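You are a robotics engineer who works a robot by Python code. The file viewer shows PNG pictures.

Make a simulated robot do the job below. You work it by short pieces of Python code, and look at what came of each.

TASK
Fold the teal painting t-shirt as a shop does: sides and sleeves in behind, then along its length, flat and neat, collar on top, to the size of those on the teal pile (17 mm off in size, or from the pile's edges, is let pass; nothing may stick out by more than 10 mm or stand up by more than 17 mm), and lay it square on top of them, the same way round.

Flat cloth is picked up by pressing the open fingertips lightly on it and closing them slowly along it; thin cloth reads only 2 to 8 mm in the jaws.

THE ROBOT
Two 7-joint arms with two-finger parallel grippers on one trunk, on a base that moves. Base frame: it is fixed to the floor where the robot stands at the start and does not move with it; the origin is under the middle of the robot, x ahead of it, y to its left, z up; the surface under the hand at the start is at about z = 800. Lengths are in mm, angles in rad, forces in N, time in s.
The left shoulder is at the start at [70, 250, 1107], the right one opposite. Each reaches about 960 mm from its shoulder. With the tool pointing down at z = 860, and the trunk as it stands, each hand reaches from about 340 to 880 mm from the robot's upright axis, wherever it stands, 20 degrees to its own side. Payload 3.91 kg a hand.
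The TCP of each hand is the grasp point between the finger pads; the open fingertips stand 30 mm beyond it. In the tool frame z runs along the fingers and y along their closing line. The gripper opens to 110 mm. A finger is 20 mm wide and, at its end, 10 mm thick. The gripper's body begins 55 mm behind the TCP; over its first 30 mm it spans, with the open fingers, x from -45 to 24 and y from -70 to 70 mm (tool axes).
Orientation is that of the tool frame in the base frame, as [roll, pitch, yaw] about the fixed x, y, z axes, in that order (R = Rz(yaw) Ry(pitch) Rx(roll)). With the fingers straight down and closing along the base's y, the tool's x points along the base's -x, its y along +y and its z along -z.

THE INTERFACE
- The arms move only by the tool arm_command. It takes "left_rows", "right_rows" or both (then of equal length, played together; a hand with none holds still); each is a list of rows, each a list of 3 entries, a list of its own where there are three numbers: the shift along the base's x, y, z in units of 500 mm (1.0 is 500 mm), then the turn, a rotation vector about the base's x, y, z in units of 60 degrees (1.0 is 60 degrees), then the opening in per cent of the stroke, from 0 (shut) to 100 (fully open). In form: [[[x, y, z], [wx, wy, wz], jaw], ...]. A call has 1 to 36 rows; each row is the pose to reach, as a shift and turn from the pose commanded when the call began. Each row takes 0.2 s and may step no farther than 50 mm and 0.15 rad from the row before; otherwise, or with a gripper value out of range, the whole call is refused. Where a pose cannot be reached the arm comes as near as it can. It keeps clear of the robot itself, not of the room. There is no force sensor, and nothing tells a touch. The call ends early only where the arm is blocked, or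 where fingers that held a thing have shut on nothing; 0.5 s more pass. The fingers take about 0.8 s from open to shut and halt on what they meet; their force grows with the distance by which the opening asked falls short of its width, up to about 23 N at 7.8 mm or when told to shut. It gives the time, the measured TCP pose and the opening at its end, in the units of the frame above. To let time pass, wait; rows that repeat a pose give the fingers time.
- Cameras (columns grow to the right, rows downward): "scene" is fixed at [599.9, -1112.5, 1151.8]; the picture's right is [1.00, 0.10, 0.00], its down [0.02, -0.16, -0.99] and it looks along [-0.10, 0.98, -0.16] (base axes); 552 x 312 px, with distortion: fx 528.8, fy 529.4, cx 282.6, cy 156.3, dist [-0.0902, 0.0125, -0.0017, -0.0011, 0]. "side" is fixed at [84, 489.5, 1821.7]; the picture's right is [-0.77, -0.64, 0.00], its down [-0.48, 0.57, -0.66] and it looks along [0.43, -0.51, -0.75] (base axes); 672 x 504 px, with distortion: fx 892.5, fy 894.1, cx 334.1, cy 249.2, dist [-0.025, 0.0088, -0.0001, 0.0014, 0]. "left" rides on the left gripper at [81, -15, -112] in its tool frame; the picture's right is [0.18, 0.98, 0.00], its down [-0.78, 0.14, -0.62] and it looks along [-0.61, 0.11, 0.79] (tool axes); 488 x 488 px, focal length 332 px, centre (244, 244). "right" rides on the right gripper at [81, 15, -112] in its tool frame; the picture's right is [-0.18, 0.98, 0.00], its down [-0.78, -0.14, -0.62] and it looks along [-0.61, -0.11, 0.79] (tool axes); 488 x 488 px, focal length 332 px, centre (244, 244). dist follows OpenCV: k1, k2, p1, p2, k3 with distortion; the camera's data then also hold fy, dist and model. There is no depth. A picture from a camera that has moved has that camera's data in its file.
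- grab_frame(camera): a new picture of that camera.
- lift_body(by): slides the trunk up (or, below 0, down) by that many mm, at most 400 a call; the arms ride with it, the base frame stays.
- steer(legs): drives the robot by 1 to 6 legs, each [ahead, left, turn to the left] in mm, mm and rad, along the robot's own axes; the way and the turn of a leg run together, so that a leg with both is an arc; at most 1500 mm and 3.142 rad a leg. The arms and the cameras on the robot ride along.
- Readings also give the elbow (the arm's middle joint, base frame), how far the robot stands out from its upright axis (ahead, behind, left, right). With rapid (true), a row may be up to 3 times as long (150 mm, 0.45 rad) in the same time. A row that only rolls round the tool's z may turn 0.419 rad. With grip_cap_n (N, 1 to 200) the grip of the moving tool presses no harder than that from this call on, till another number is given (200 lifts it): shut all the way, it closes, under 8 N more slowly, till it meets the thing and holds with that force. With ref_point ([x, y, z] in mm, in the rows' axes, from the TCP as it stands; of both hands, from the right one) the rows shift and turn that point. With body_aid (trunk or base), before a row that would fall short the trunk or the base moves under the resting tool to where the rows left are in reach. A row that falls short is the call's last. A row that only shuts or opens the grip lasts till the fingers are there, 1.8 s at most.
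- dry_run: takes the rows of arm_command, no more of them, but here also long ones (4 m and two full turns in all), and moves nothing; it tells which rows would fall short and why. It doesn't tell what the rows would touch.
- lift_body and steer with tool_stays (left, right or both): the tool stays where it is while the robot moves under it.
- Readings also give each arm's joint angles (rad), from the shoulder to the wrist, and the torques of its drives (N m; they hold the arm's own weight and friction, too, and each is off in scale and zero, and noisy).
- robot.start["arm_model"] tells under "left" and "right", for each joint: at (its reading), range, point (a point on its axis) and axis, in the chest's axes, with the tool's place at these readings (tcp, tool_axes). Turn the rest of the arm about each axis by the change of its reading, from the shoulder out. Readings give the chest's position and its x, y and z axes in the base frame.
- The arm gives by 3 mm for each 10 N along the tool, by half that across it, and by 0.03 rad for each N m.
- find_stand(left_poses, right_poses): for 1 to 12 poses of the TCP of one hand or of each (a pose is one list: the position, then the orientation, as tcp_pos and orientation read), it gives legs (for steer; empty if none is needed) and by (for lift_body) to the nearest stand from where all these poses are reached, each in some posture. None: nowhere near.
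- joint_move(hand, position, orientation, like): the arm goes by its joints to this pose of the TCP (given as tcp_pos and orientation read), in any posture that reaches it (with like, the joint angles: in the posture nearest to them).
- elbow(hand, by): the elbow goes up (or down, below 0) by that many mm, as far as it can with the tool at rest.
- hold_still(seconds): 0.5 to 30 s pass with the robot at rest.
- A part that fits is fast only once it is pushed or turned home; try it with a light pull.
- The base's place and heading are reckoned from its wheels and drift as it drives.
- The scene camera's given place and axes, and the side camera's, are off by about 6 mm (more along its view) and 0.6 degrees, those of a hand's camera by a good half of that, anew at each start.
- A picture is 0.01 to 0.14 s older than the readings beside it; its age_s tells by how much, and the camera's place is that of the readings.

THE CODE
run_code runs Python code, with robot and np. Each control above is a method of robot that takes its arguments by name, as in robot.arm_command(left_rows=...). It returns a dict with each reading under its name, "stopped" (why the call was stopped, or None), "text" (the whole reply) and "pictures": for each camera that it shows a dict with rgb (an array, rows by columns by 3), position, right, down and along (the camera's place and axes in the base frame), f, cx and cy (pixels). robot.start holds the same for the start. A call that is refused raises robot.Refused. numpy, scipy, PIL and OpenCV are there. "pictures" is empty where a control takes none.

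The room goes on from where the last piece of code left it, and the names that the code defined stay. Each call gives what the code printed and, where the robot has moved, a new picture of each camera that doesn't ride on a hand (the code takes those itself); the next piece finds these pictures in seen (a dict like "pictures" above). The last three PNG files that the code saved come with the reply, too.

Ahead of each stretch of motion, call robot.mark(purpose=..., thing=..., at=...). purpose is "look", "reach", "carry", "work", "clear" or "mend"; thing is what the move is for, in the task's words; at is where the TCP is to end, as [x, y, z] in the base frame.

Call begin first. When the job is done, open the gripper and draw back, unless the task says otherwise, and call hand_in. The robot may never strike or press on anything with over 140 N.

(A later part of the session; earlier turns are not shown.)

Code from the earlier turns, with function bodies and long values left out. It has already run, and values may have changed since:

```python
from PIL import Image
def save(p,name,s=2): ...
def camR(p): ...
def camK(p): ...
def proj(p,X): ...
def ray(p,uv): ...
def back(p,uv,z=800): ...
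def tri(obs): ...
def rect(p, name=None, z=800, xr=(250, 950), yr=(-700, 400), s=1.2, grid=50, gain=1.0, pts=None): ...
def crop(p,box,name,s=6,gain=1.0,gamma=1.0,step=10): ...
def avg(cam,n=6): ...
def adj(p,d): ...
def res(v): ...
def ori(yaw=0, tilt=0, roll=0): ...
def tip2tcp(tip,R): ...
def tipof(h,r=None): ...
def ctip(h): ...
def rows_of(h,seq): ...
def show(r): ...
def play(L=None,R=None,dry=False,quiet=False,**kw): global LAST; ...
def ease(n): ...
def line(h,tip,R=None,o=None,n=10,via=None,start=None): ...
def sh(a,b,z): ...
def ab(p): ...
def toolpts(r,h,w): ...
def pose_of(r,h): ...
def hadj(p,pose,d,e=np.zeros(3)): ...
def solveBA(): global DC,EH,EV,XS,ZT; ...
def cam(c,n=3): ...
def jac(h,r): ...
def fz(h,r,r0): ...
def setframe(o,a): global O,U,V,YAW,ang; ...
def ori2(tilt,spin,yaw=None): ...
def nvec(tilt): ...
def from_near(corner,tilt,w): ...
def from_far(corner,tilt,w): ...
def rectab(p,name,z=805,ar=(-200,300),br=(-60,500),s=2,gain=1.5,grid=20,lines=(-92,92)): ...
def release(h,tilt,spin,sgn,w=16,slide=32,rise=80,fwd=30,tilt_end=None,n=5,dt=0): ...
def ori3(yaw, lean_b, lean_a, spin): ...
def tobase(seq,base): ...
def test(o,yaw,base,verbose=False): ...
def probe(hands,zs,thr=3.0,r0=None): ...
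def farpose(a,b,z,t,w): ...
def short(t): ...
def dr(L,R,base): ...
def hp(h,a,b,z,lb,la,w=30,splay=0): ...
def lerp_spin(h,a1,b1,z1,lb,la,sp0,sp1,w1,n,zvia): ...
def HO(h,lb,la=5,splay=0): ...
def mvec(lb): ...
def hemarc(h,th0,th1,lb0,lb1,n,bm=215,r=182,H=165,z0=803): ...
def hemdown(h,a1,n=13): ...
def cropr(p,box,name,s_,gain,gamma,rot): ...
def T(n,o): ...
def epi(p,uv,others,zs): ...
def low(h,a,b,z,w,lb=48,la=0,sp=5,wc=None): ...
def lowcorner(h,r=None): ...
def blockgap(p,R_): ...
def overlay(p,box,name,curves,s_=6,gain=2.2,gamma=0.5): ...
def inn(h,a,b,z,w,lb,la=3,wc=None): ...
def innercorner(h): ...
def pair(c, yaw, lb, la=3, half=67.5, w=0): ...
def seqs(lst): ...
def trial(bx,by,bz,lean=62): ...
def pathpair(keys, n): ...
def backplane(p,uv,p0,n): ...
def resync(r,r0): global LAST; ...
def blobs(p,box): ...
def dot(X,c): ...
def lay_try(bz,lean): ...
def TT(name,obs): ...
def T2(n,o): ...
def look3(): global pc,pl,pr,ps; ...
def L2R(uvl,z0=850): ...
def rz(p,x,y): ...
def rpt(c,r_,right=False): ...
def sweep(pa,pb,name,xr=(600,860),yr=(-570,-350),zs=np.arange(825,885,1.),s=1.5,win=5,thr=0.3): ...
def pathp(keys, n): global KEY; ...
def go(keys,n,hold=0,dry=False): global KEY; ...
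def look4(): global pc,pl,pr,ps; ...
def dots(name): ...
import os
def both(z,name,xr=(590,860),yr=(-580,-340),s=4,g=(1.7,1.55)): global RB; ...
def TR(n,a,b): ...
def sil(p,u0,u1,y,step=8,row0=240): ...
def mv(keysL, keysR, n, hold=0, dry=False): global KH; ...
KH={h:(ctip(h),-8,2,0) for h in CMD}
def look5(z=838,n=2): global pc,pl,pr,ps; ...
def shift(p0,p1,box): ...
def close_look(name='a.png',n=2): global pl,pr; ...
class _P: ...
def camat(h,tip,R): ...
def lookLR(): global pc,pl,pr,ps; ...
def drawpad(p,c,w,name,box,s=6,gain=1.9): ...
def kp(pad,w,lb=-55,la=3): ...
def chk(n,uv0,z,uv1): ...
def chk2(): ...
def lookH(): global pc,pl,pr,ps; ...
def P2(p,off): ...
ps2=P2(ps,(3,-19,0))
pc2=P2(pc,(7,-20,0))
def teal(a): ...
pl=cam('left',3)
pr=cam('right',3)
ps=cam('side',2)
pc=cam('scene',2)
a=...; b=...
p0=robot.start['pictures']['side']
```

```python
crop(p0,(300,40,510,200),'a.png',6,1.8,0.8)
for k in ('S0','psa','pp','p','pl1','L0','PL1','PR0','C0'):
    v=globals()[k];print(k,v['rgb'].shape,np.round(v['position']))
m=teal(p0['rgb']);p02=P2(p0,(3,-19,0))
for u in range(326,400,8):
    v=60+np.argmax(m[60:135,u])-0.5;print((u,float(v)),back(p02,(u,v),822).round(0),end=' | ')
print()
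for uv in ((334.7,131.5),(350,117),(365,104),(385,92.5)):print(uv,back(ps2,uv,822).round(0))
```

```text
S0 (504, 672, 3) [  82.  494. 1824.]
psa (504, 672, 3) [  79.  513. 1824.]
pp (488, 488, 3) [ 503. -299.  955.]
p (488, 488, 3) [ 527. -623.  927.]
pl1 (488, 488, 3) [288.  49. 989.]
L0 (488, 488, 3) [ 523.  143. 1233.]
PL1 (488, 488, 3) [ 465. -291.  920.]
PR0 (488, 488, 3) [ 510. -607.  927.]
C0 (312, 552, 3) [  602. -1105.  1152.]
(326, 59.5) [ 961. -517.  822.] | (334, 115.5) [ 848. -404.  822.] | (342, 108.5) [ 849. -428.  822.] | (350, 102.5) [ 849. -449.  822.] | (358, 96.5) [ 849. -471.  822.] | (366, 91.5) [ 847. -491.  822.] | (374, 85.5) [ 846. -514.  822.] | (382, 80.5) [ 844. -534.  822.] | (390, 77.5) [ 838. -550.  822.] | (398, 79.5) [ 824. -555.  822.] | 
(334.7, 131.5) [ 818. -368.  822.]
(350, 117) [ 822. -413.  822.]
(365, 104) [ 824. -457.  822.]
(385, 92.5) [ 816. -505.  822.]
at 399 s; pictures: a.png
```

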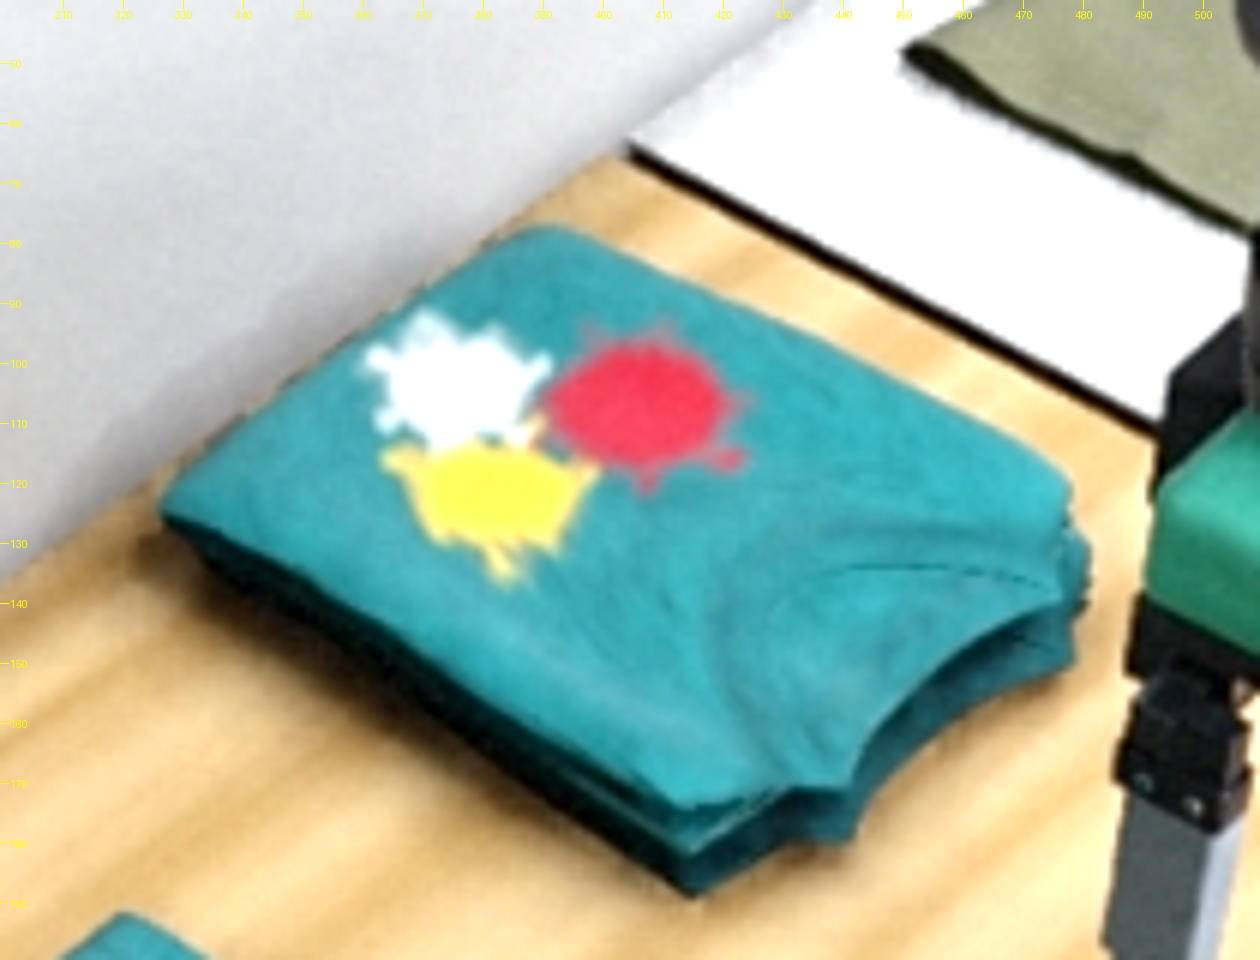

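```python
robot.mark(purpose="work",thing="teal painting t-shirt, press the fold flat",at=[794,-398,860])
psB=cam('side',3)
r0=mv([((775,-396,905),-20,0,8),((804,-398,878),-22,0,0)],[((772,-519,905),-20,0,8),((798,-517,878),-22,0,0)],12,hold=1)
r=mv([((805,-398,834),-22,0,0)],[((799,-517,834),-22,0,0)],9,hold=1)
print(fz('left',r,r0),fz('right',r,r0))
lookH()
```

```text
t 401.6 stopped None
left tip [ 803.9 -399.8  877.9] err [-0.1 -1.8 -0.1] rerr [ 0.002 -0.002  0.   ] w 0.0 tq [30.04, 2.17, 7.92, 0.67, -0.51, 0.28, -0.21]
right tip [ 797.8 -517.8  876.9] err [-0.2 -0.8 -1.1] rerr [ 0.003  0.001 -0.005] w 0.0 tq [32.55, 2.03, 8.88, 1.65, -0.56, -0.52, 0.16]
elb [444.1, -148.0, 1052.0] [441.9, -760.0, 1006.1] qR [-2.007, 1.522, 2.358]
t 404.0 stopped None
left tip [ 805.4 -398.7  834.2] err [ 0.4 -0.7  0.2] rerr [ 0.002 -0.004  0.   ] w 0.0 tq [27.6, 1.14, 8.08, 0.2, -0.22, 0.29, -0.2]
right tip [ 798.6 -518.   834.2] err [-0.4 -1.   0.2] rerr [ 0.003  0.001 -0.007] w 0.0 tq [30.16, 1.33, 7.98, 0.98, -0.44, -0.29, 0.14]
elb [446.1, -146.0, 1027.9] [441.1, -762.9, 983.9] qR [-2.037, 1.468, 2.372]
2.729433332341967 3.176059190593155
at 405 s; pictures: scene, side, c.png, a.png, b.png
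```

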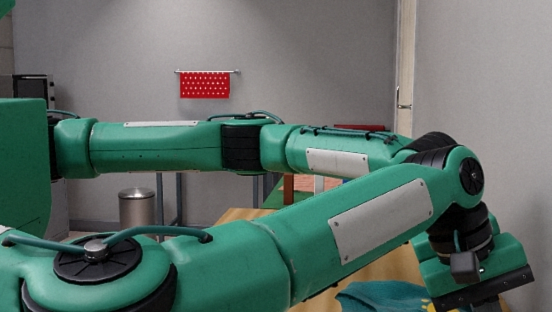

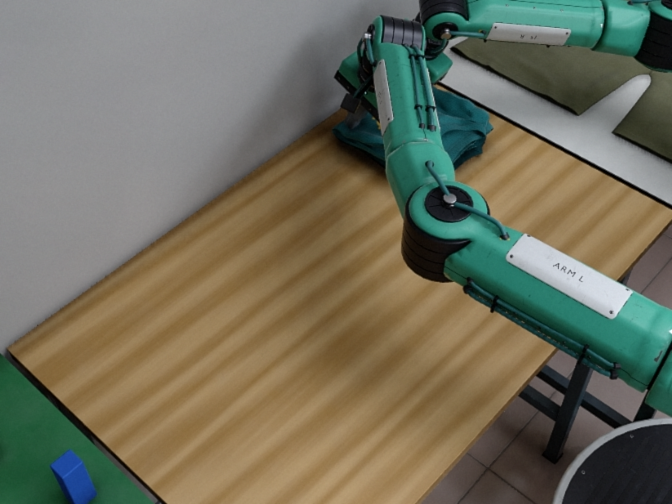

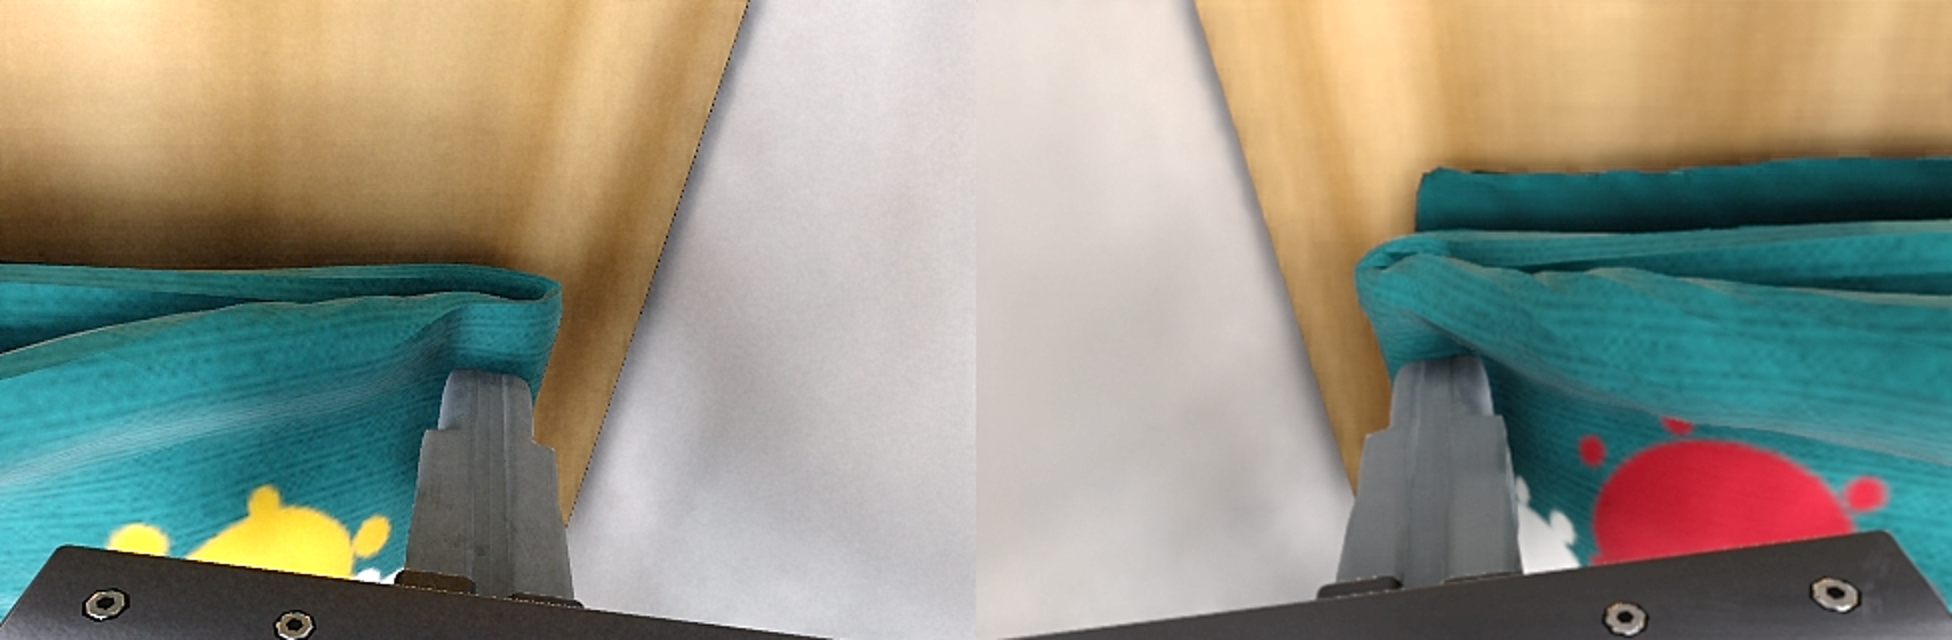

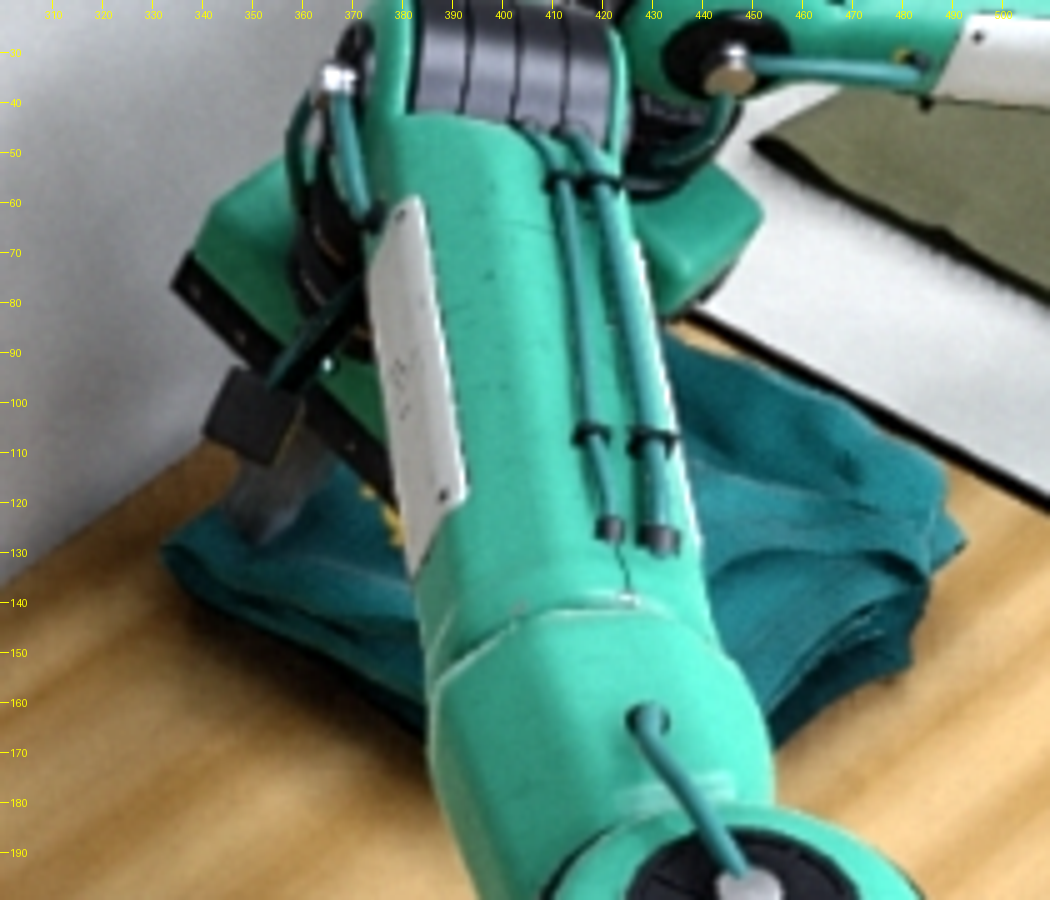

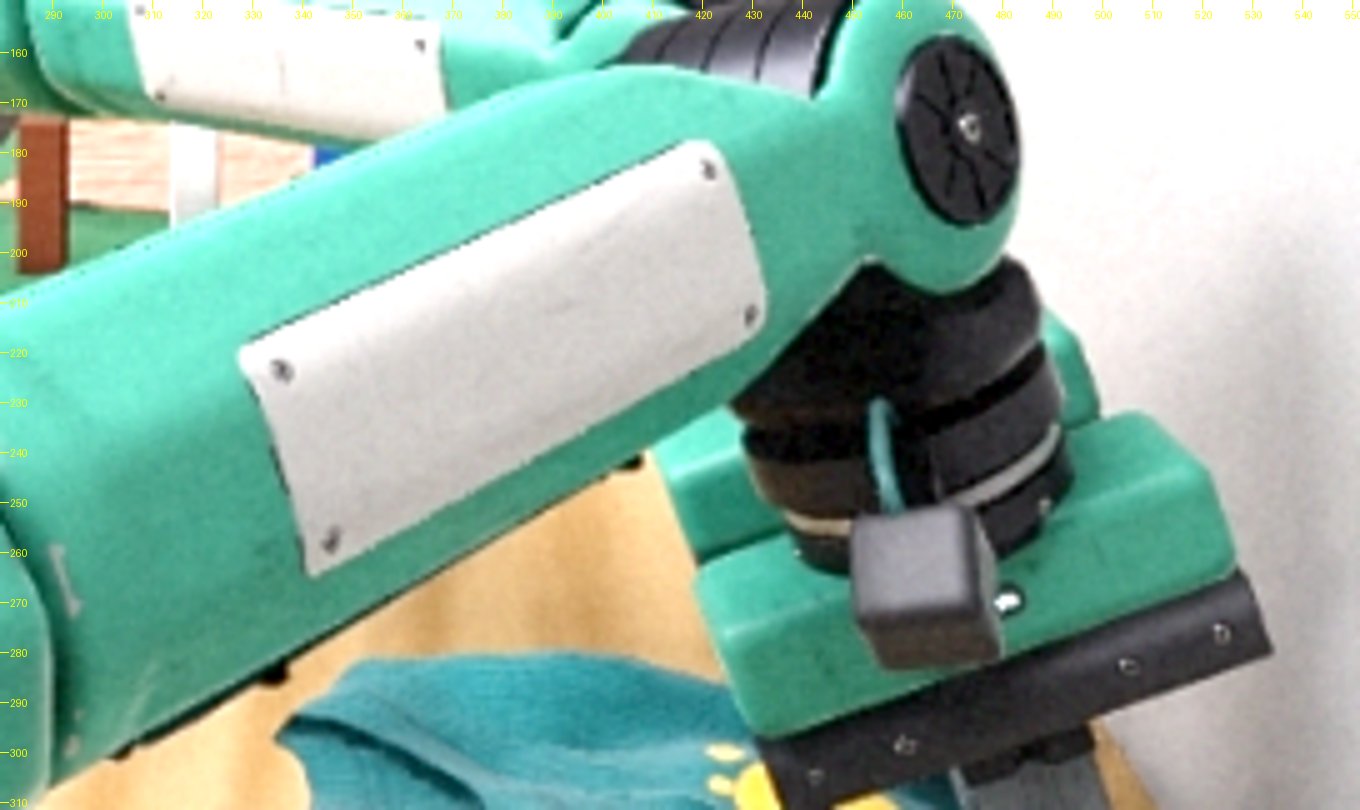

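```python
sA=cam('side',4);cA=cam('scene',3);lA=cam('left',2);rA=cam('right',2)
r=mv([((814,-398,833),-22,0,0)],[((810,-517,833),-22,0,0)],6,hold=1)
print(fz('left',r,r0),fz('right',r,r0))
sB=cam('side',4);cB=cam('scene',3);pl=cam('left',2);pr=cam('right',2)
def sbs(ps_,box,name,s,g=2.0,vert=False):
    ims=[]
    for p in ps_:
        crop(p,box,'/tmp/t.png',s,g,0.8);ims.append(Image.open('/tmp/t.png').copy())
    os.remove('/tmp/t.png');w,h=ims[0].size
    W=Image.new('RGB',(w,h*len(ims)) if vert else (w*len(ims),h))
    for i,im in enumerate(ims):W.paste(im,(0,h*i) if vert else (w*i,0))
    W.save(name)
sbs([sA,sB],(440,90,510,175),'a.png',12)
sbs([cA,cB],(320,270,440,312),'b.png',10,1.7,True)
sbs([rA,pr],(170,60,488,280),'c.png',3,1.6)
```

```text
t 406.3 stopped None
left tip [ 813.8 -399.2  832.9] err [-0.2 -1.2 -0.1] rerr [-0.    -0.002  0.   ] w 0.0 tq [27.53, 1.32, 7.62, 0.43, -0.3, 0.22, -0.13]
right tip [ 809.3 -517.4  832.8] err [-0.7 -0.4 -0.2] rerr [ 0.004  0.003 -0.007] w 0.0 tq [31.67, 1.92, 7.83, 1.71, -0.61, -0.41, 0.2]
elb [446.1, -156.0, 1025.8] [442.9, -753.0, 985.0] qR [-2.033, 1.452, 2.34]
3.0381687276291798 1.4746685170392813
at 413 s; pictures: scene, side, a.png, b.png, c.png
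```

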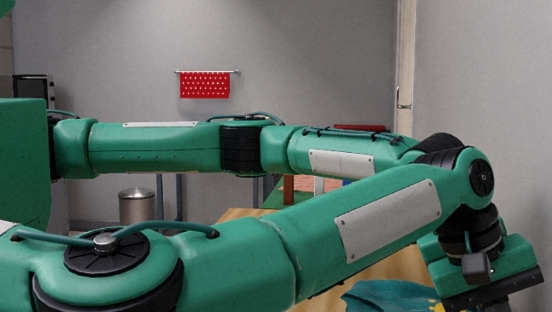

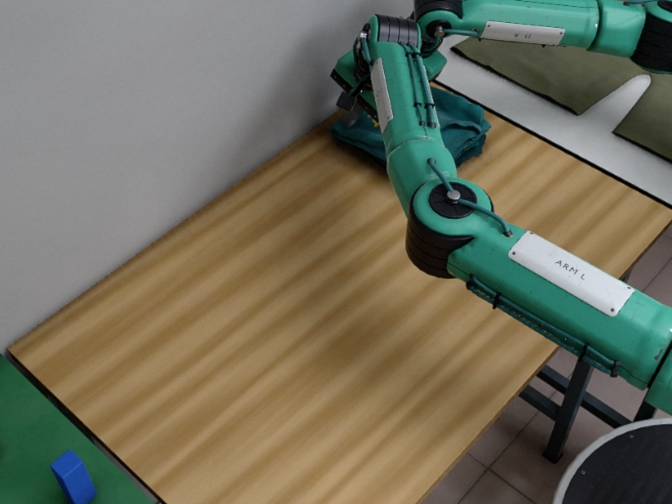

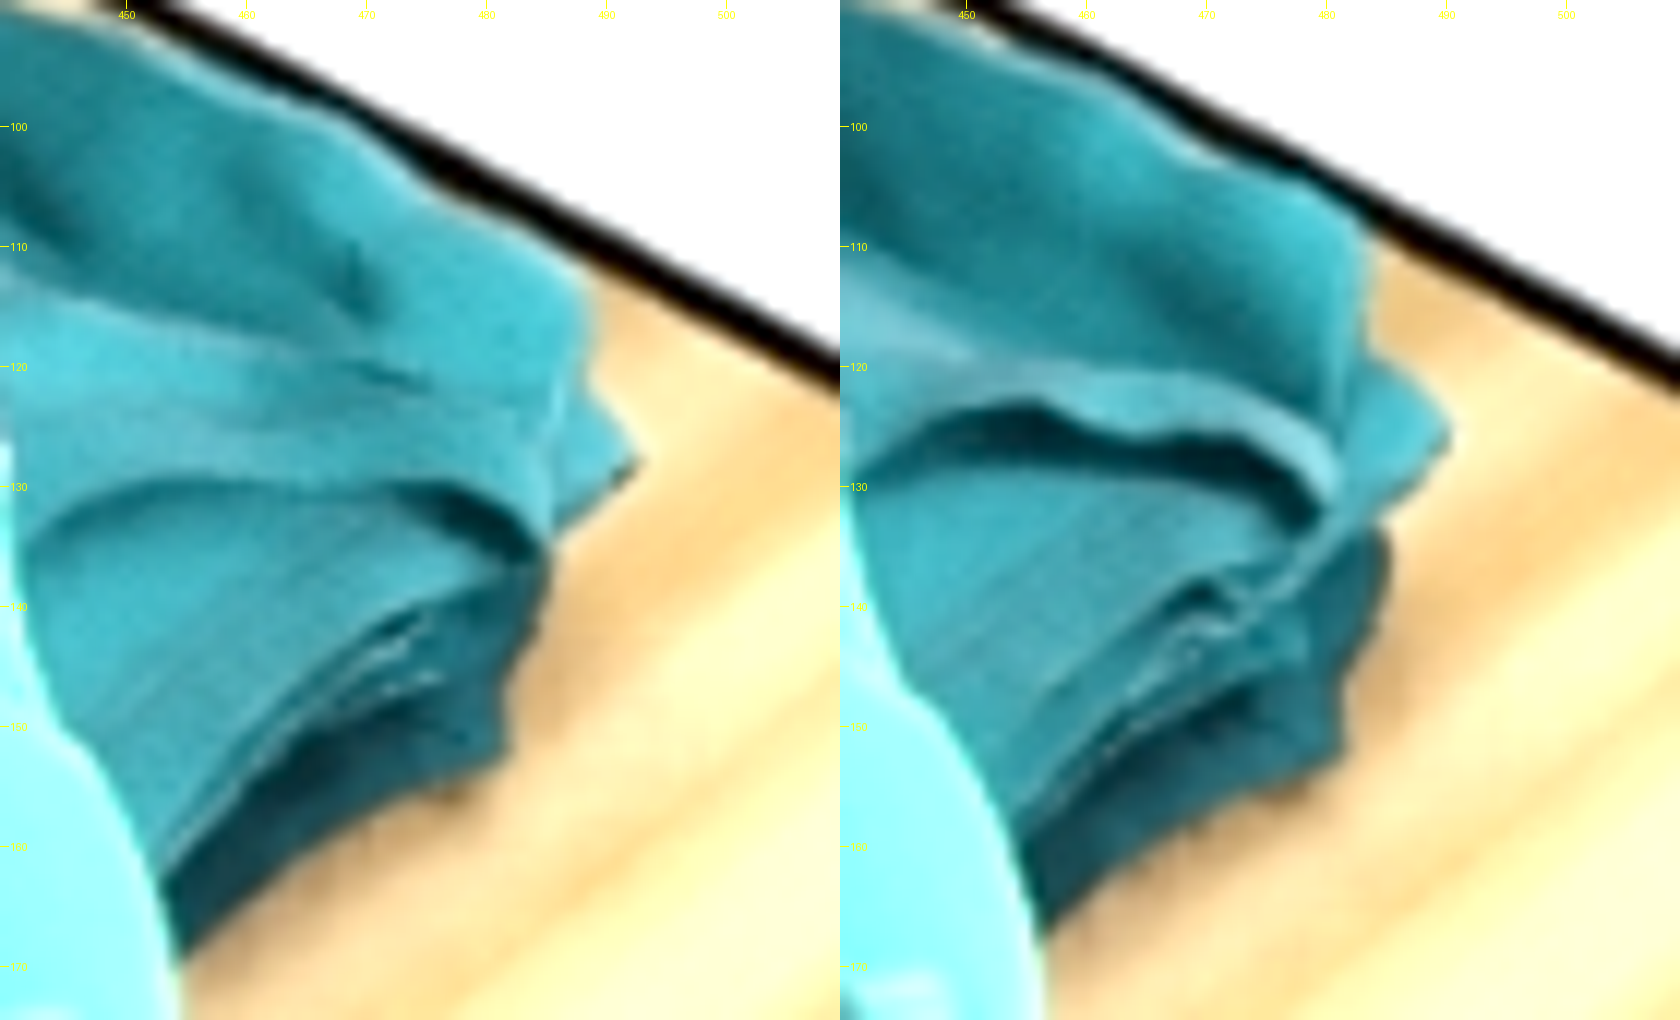

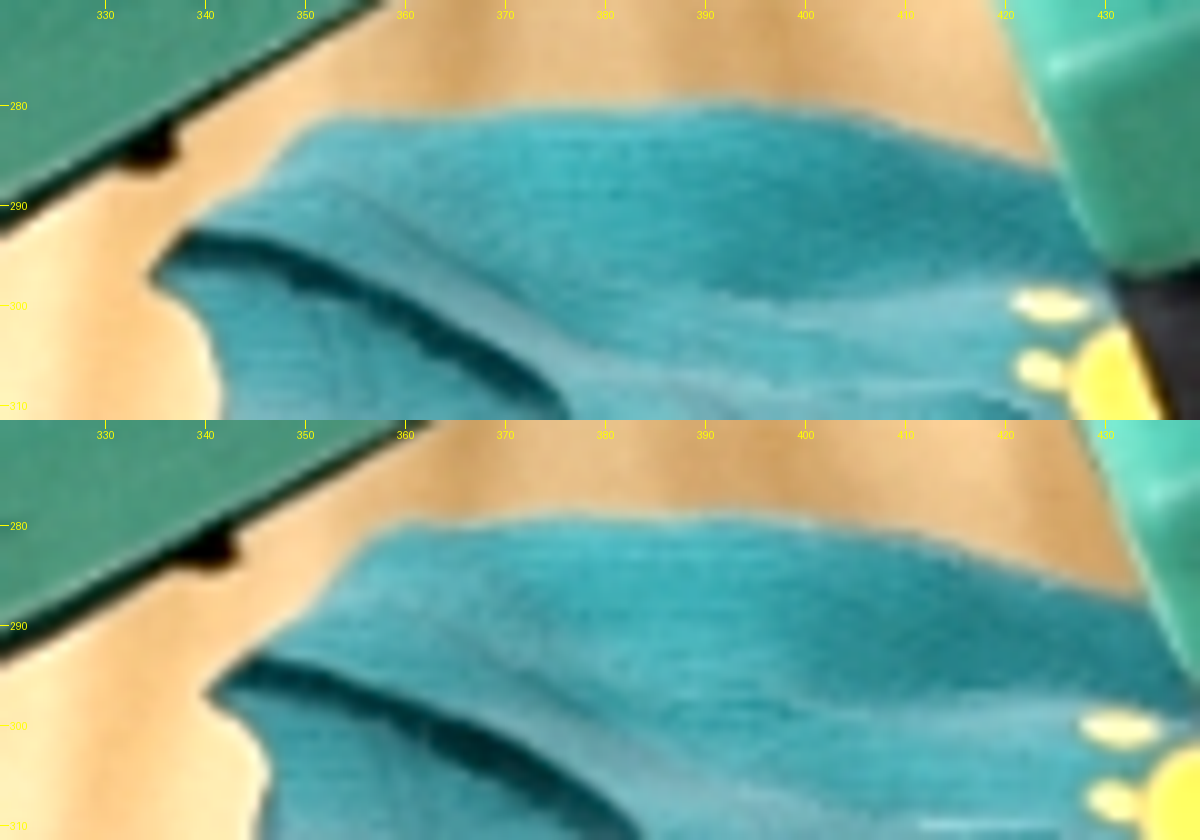

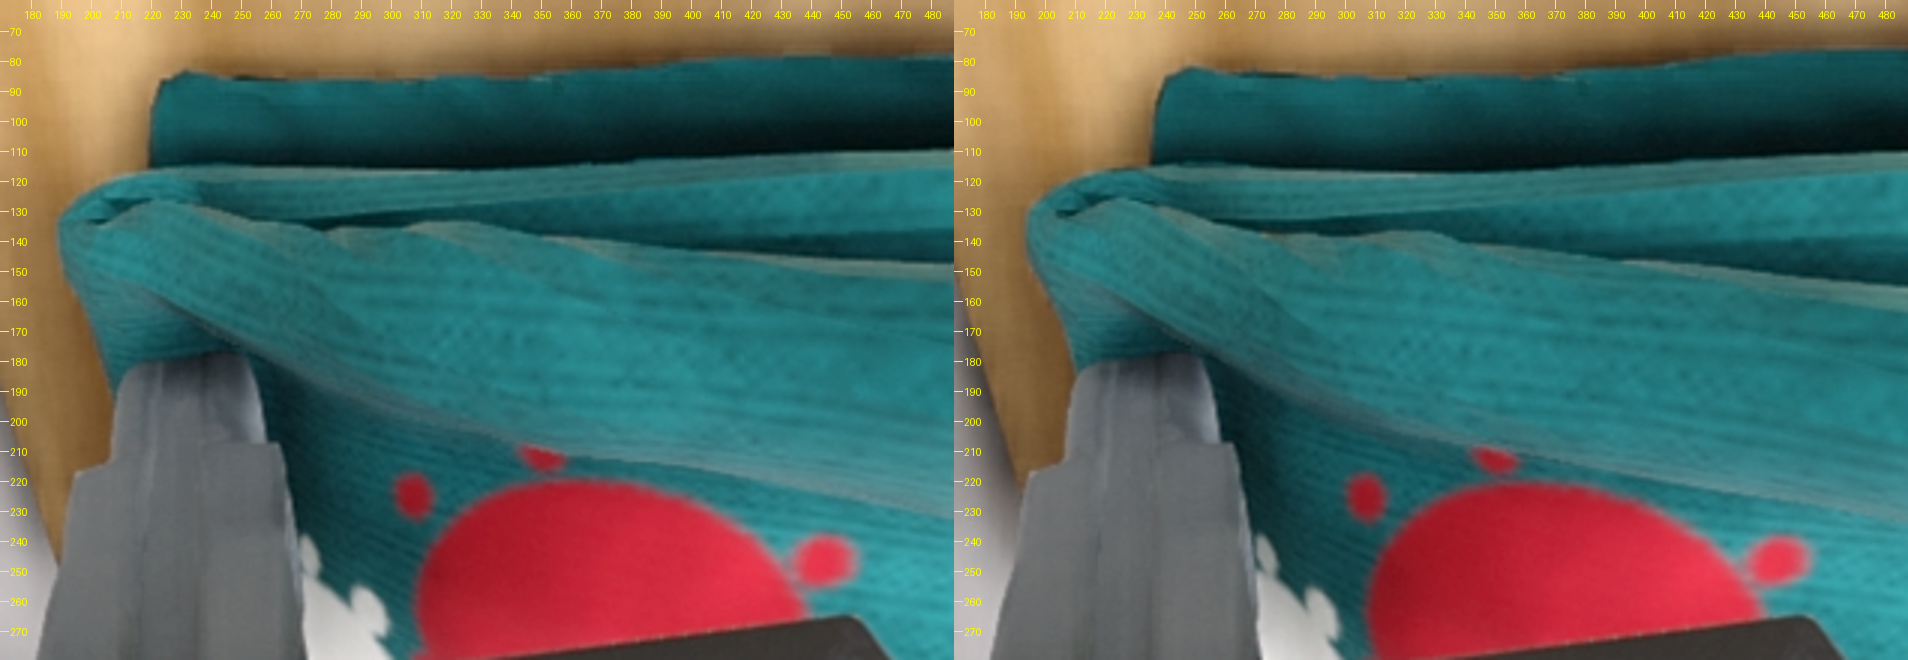

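```python
sbs([psB,sA,sB],(320,105,390,175),'a.png',9,2.6)
sbs([lA,pl],(0,100,320,260),'b.png',3,1.8)
for n,p,uv in (('A my',rA,(190,135)),('B my',pr,(194,135)),('A low',rA,(221,92)),('B low',pr,(237,90))):print(n,back(p,uv,832 if 'my' in n else 806).round(1))
for n,p,uv in (('A my',lA,(280,143)),):print(n,back(p,uv,834).round(1))
```

```text
A my [ 815.2 -548.4  832. ]
B my [ 823.  -548.2  832. ]
A low [ 808.9 -558.5  806. ]
B low [ 810.5 -558.3  806. ]
A my [ 820.1 -367.1  834. ]
at 413 s; pictures: a.png, b.png
```

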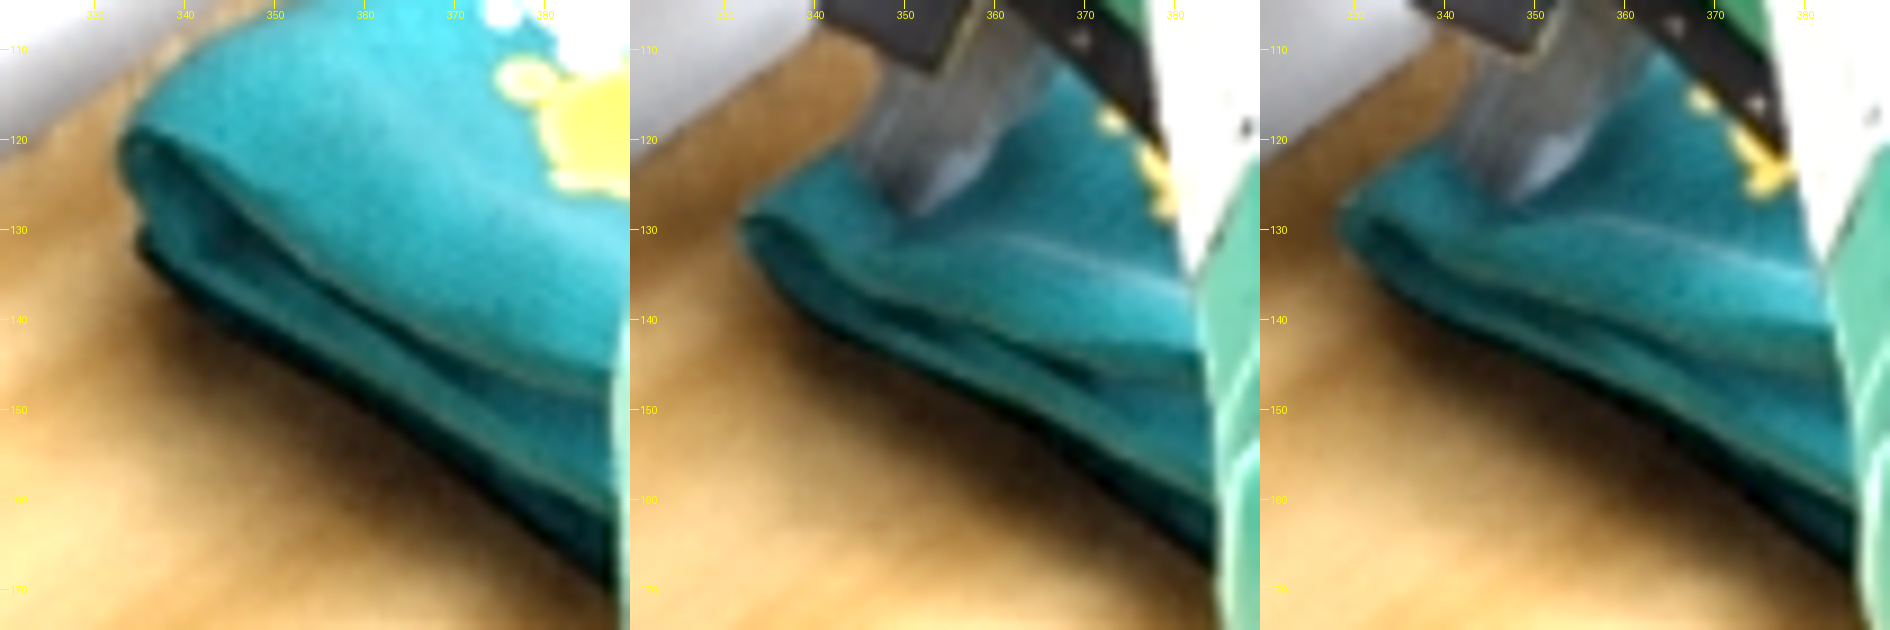

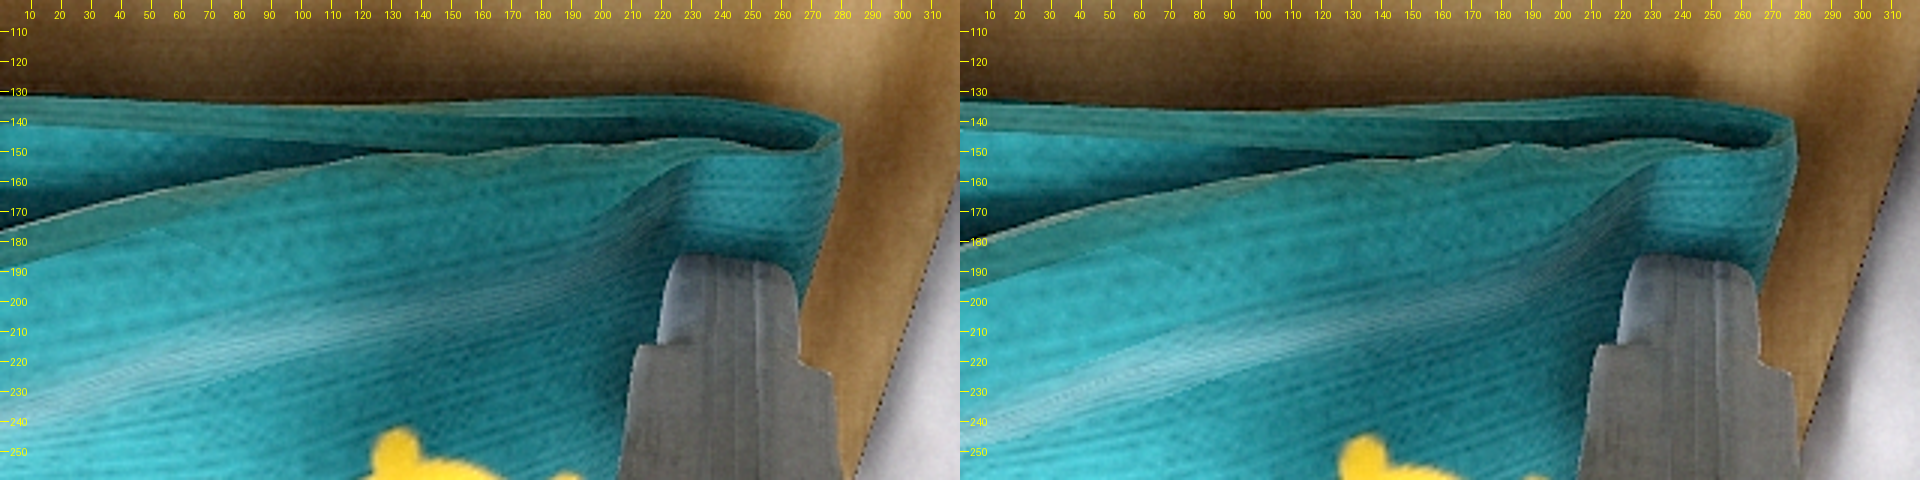

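```python
robot.mark(purpose="work",thing="teal painting t-shirt, pat the sides flat",at=[715,-384,950])
r=mv([((812,-398,866),-22,0,0),((770,-390,910),-16,0,14),((715,-384,920),-10,0,30)],[((808,-517,866),-22,0,0),((768,-524,910),-16,0,14),((712,-528,920),-10,0,30)],16,hold=2)
def meas(z=845,name='c.png'):
    global pl,pr,ps,pc,pc2,ps2
    pl=cam('left',3);pr=cam('right',3);ps=cam('side',2);pc=cam('scene',2);pc2=P2(pc,(7,-20,0));ps2=P2(ps,(3,-19,0))
    both(z,name);os.remove('/tmp/t.png')
    crop(pc,(320,260,530,312),'b.png',8,1.7,0.8)
    print([(x,float(z_)) for x,z_ in sil(pc2,340,510,-380,row0=272)])
meas()
crop(ps,(300,40,510,200),'a.png',6,1.8,0.8)
```

```text
t 418.2 stopped None
left tip [ 715.4 -385.   918.9] err [ 0.4 -1.  -1.1] rerr [-0.    -0.003 -0.002] w 31.1 tq [27.84, 1.63, 9.84, -1.22, -0.06, 0.08, -0.22]
right tip [ 711.6 -528.9  919.3] err [-0.4 -0.9 -0.7] rerr [ 0.    -0.    -0.003] w 29.6 tq [31.11, 1.16, 9.3, 0.7, -0.44, -0.31, 0.15]
elb [435.9, -105.2, 1075.0] [434.0, -790.1, 1021.1] qR [-1.824, 1.792, 2.447]
[(609, 840.8), (620, 850.3), (631, 861.1), (642, 861.5), (653, 863.3), (664, 865.1), (675, 865.5), (686, 867.3), (697, 867.6), (709, 851.6), (720, 851.9), (731, 864.0), (742, 861.3), (753, 860.1), (764, 858.9), (776, 857.7), (787, 855.0), (798, 852.2), (809, 851.0), (821, 846.7)]
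at 418 s; pictures: scene, side, c.png, b.png, a.png
```

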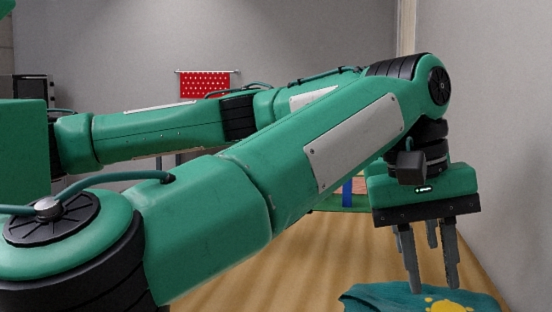

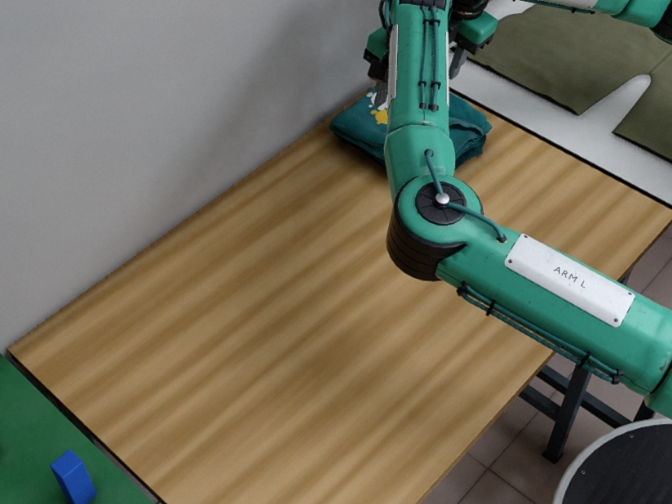

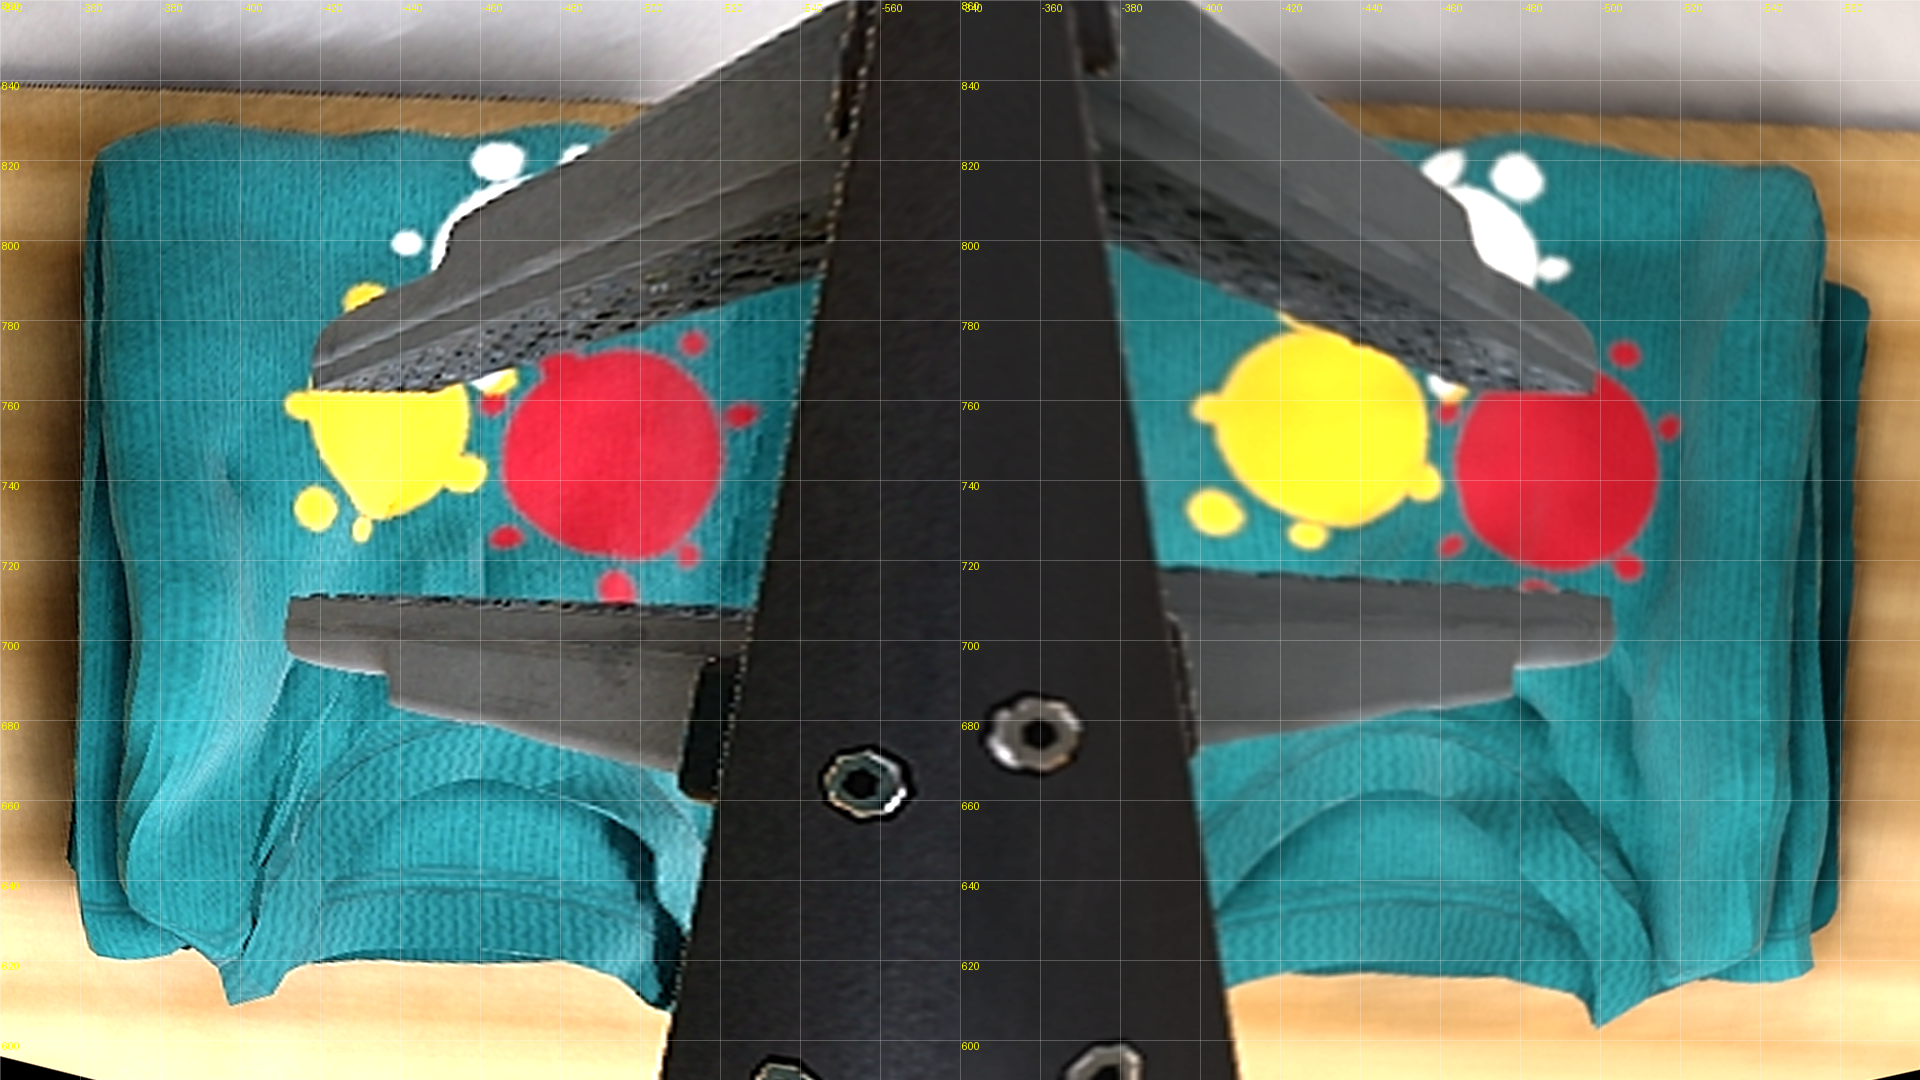

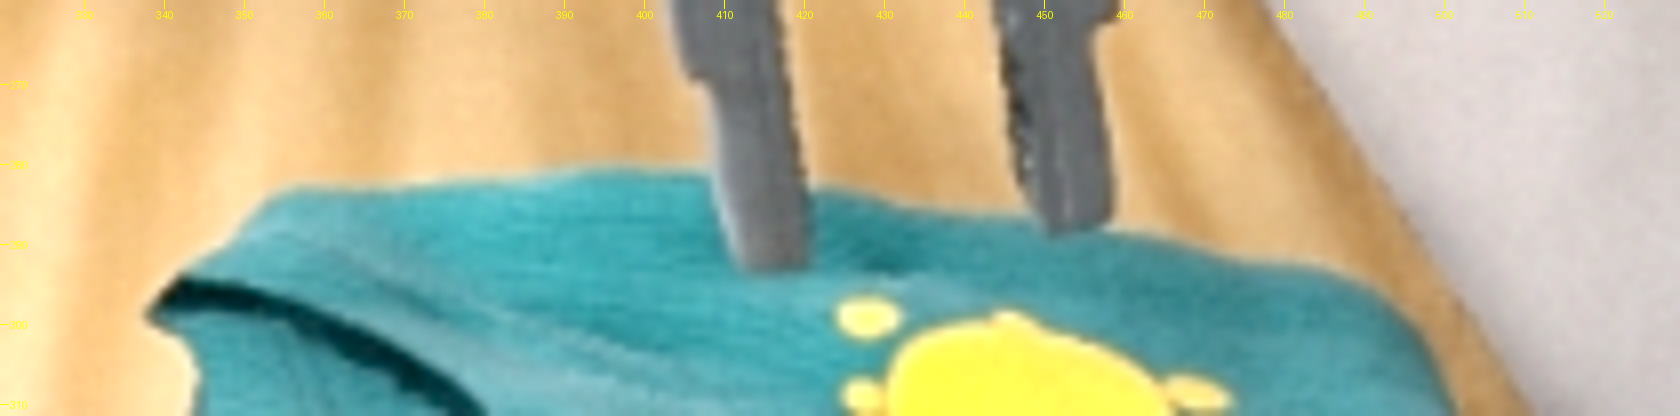

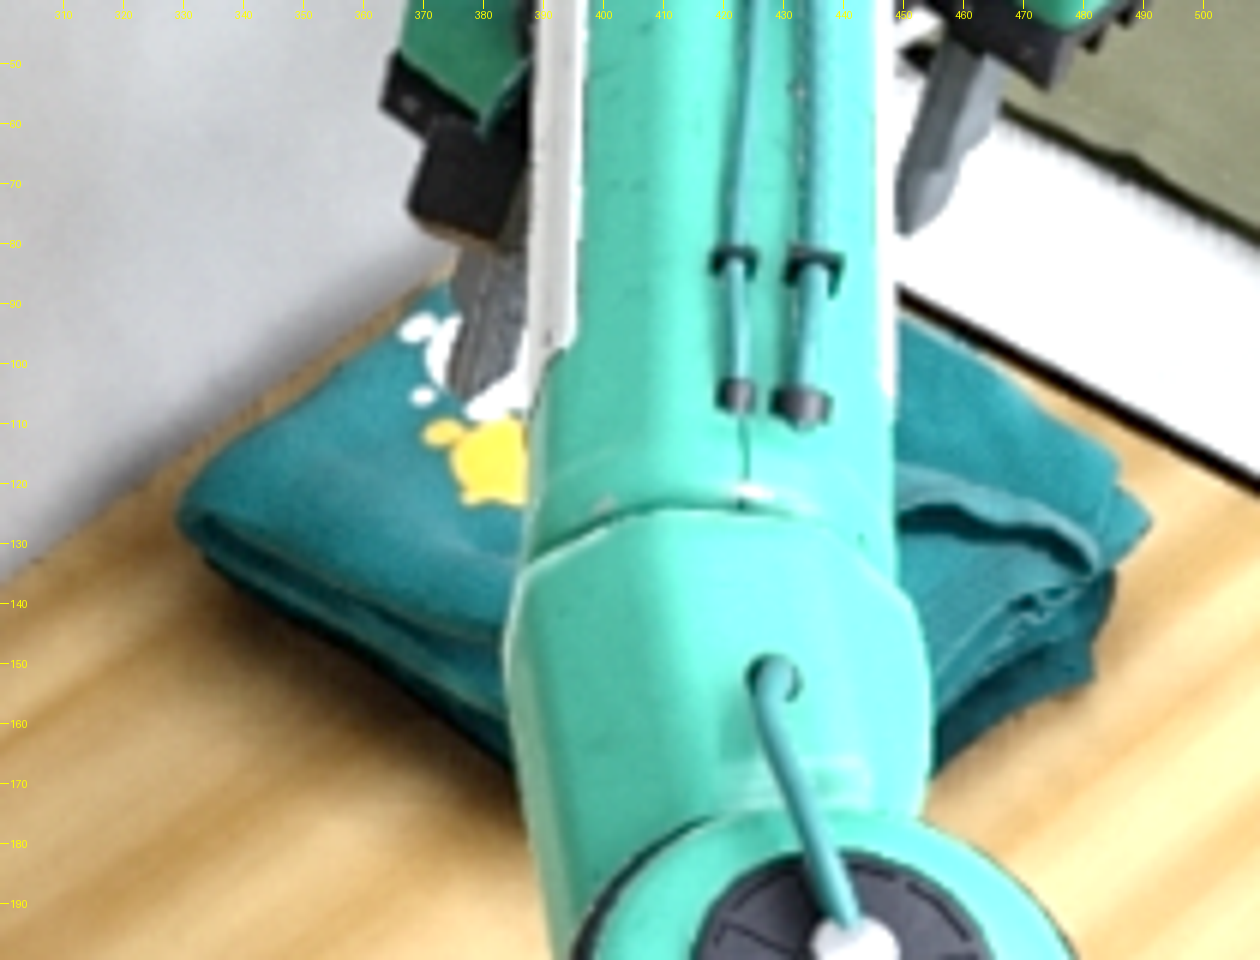

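```python
def pats(ptsL,ptsR,zp=834,zh=874,lb=0,w=30,n0=10,n1=13,end=None):
    out=[]
    for i,(a,b) in enumerate(zip(ptsL,ptsR)):
        def ks(h,p):
            if p is None:return None
            k0=KH[h];pre=[] if k0[0][2]>zh-5 else [((k0[0][0],k0[0][1],zh-12),k0[1],0,k0[3])]
            z=p[2] if len(p)>2 else zp
            return pre+[((p[0],p[1],zh if not pre else zh-4),lb,0,w),((p[0],p[1],z+12),lb,0,w),((p[0],p[1],z),lb,0,w)]
        r=mv(ks('left',a),ks('right',b),n0 if i==0 else n1,hold=1)
        if r is None:return None
    return r
r=pats([(744,-383),(704,-385),(665,-386)],[(741,-531),(700,-528),(661,-526)])
r=mv([((665,-386,868),0,0,30),((700,-385,935),-8,0,30)],[((661,-526,868),0,0,30),((697,-528,935),-8,0,30)],10,hold=2)
meas()
crop(ps,(300,40,510,200),'a.png',6,1.8,0.8)
```

```text
t 421.2 stopped None
left tip [ 744.3 -383.7  834.4] err [ 0.3 -0.7  0.4] rerr [-0.    -0.004 -0.004] w 28.1 tq [27.79, 2.29, 7.66, 0.48, -0.07, -0.08, -0.17]
right tip [ 740.8 -531.6  834.4] err [-0.2 -0.6  0.4] rerr [ 0.001  0.001 -0.002] w 29.6 tq [31.08, 1.36, 7.23, 1.63, -0.36, -0.24, 0.16]
elb [446.0, -158.1, 1026.9] [444.1, -750.1, 991.0] qR [-1.796, 1.761, 2.279]
t 424.3 stopped None
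left tip [ 703.9 -386.5  834.4] err [-0.1 -1.5  0.4] rerr [ 0.002  0.001 -0.003] w 30.0 tq [27.75, 1.03, 8.86, -0.51, -0.16, 0.08, -0.22]
right tip [ 699.7 -528.9  835.1] err [-0.3 -0.9  1.1] rerr [-0.    -0.002 -0.002] w 29.6 tq [29.22, 2.22, 8.15, 0.61, -0.42, -0.29, 0.11]
elb [443.0, -121.1, 1025.9] [435.0, -785.1, 993.2] qR [-1.724, 1.754, 2.417]
t 428.1 stopped None
left tip [ 664.4 -387.   835.1] err [-0.6 -1.   1.1] rerr [ 0.003  0.001 -0.003] w 30.0 tq [25.32, 0.96, 8.73, 0.59, -0.18, 0.13, -0.16]
right tip [ 660.6 -527.1  834.3] err [-0.4 -1.1  0.3] rerr [-0.002 -0.003 -0.002] w 29.6 tq [28.06, 1.23, 9.01, 0.06, -0.35, -0.24, 0.13]
elb [437.9, -92.0, 1027.9] [426.9, -812.0, 998.1] qR [-1.656, 1.735, 2.534]
t 430.9 stopped None
left tip [ 700.2 -385.5  935. ] err [ 0.2 -0.5 -0. ] rerr [0.    0.    0.002] w 30.0 tq [27.78, 0.84, 9.9, -0.34, 0.0, -0.07, -0.16]
right tip [ 697.1 -528.   934.6] err [ 0.1 -0.  -0.4] rerr [ 0.002 -0.004 -0.002] w 29.6 tq [30.42, 1.83, 9.47, -0.22, -0.45, -0.31, 0.21]
elb [435.1, -104.0, 1081.2] [430.0, -798.9, 1052.9] qR [-1.684, 1.763, 2.478]
[(609, 836.3), (620, 844.3), (631, 852.2), (642, 854.0), (653, 857.4), (665, 854.7), (676, 853.6), (687, 853.9), (698, 855.7), (709, 856.0), (720, 856.3), (731, 856.6), (742, 856.9), (753, 857.2), (764, 857.4), (776, 856.2), (787, 855.0), (798, 853.7), (809, 852.5), (821, 846.7), (834, 827.5)]
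at 431 s; pictures: scene, side, c.png, b.png, a.png
```

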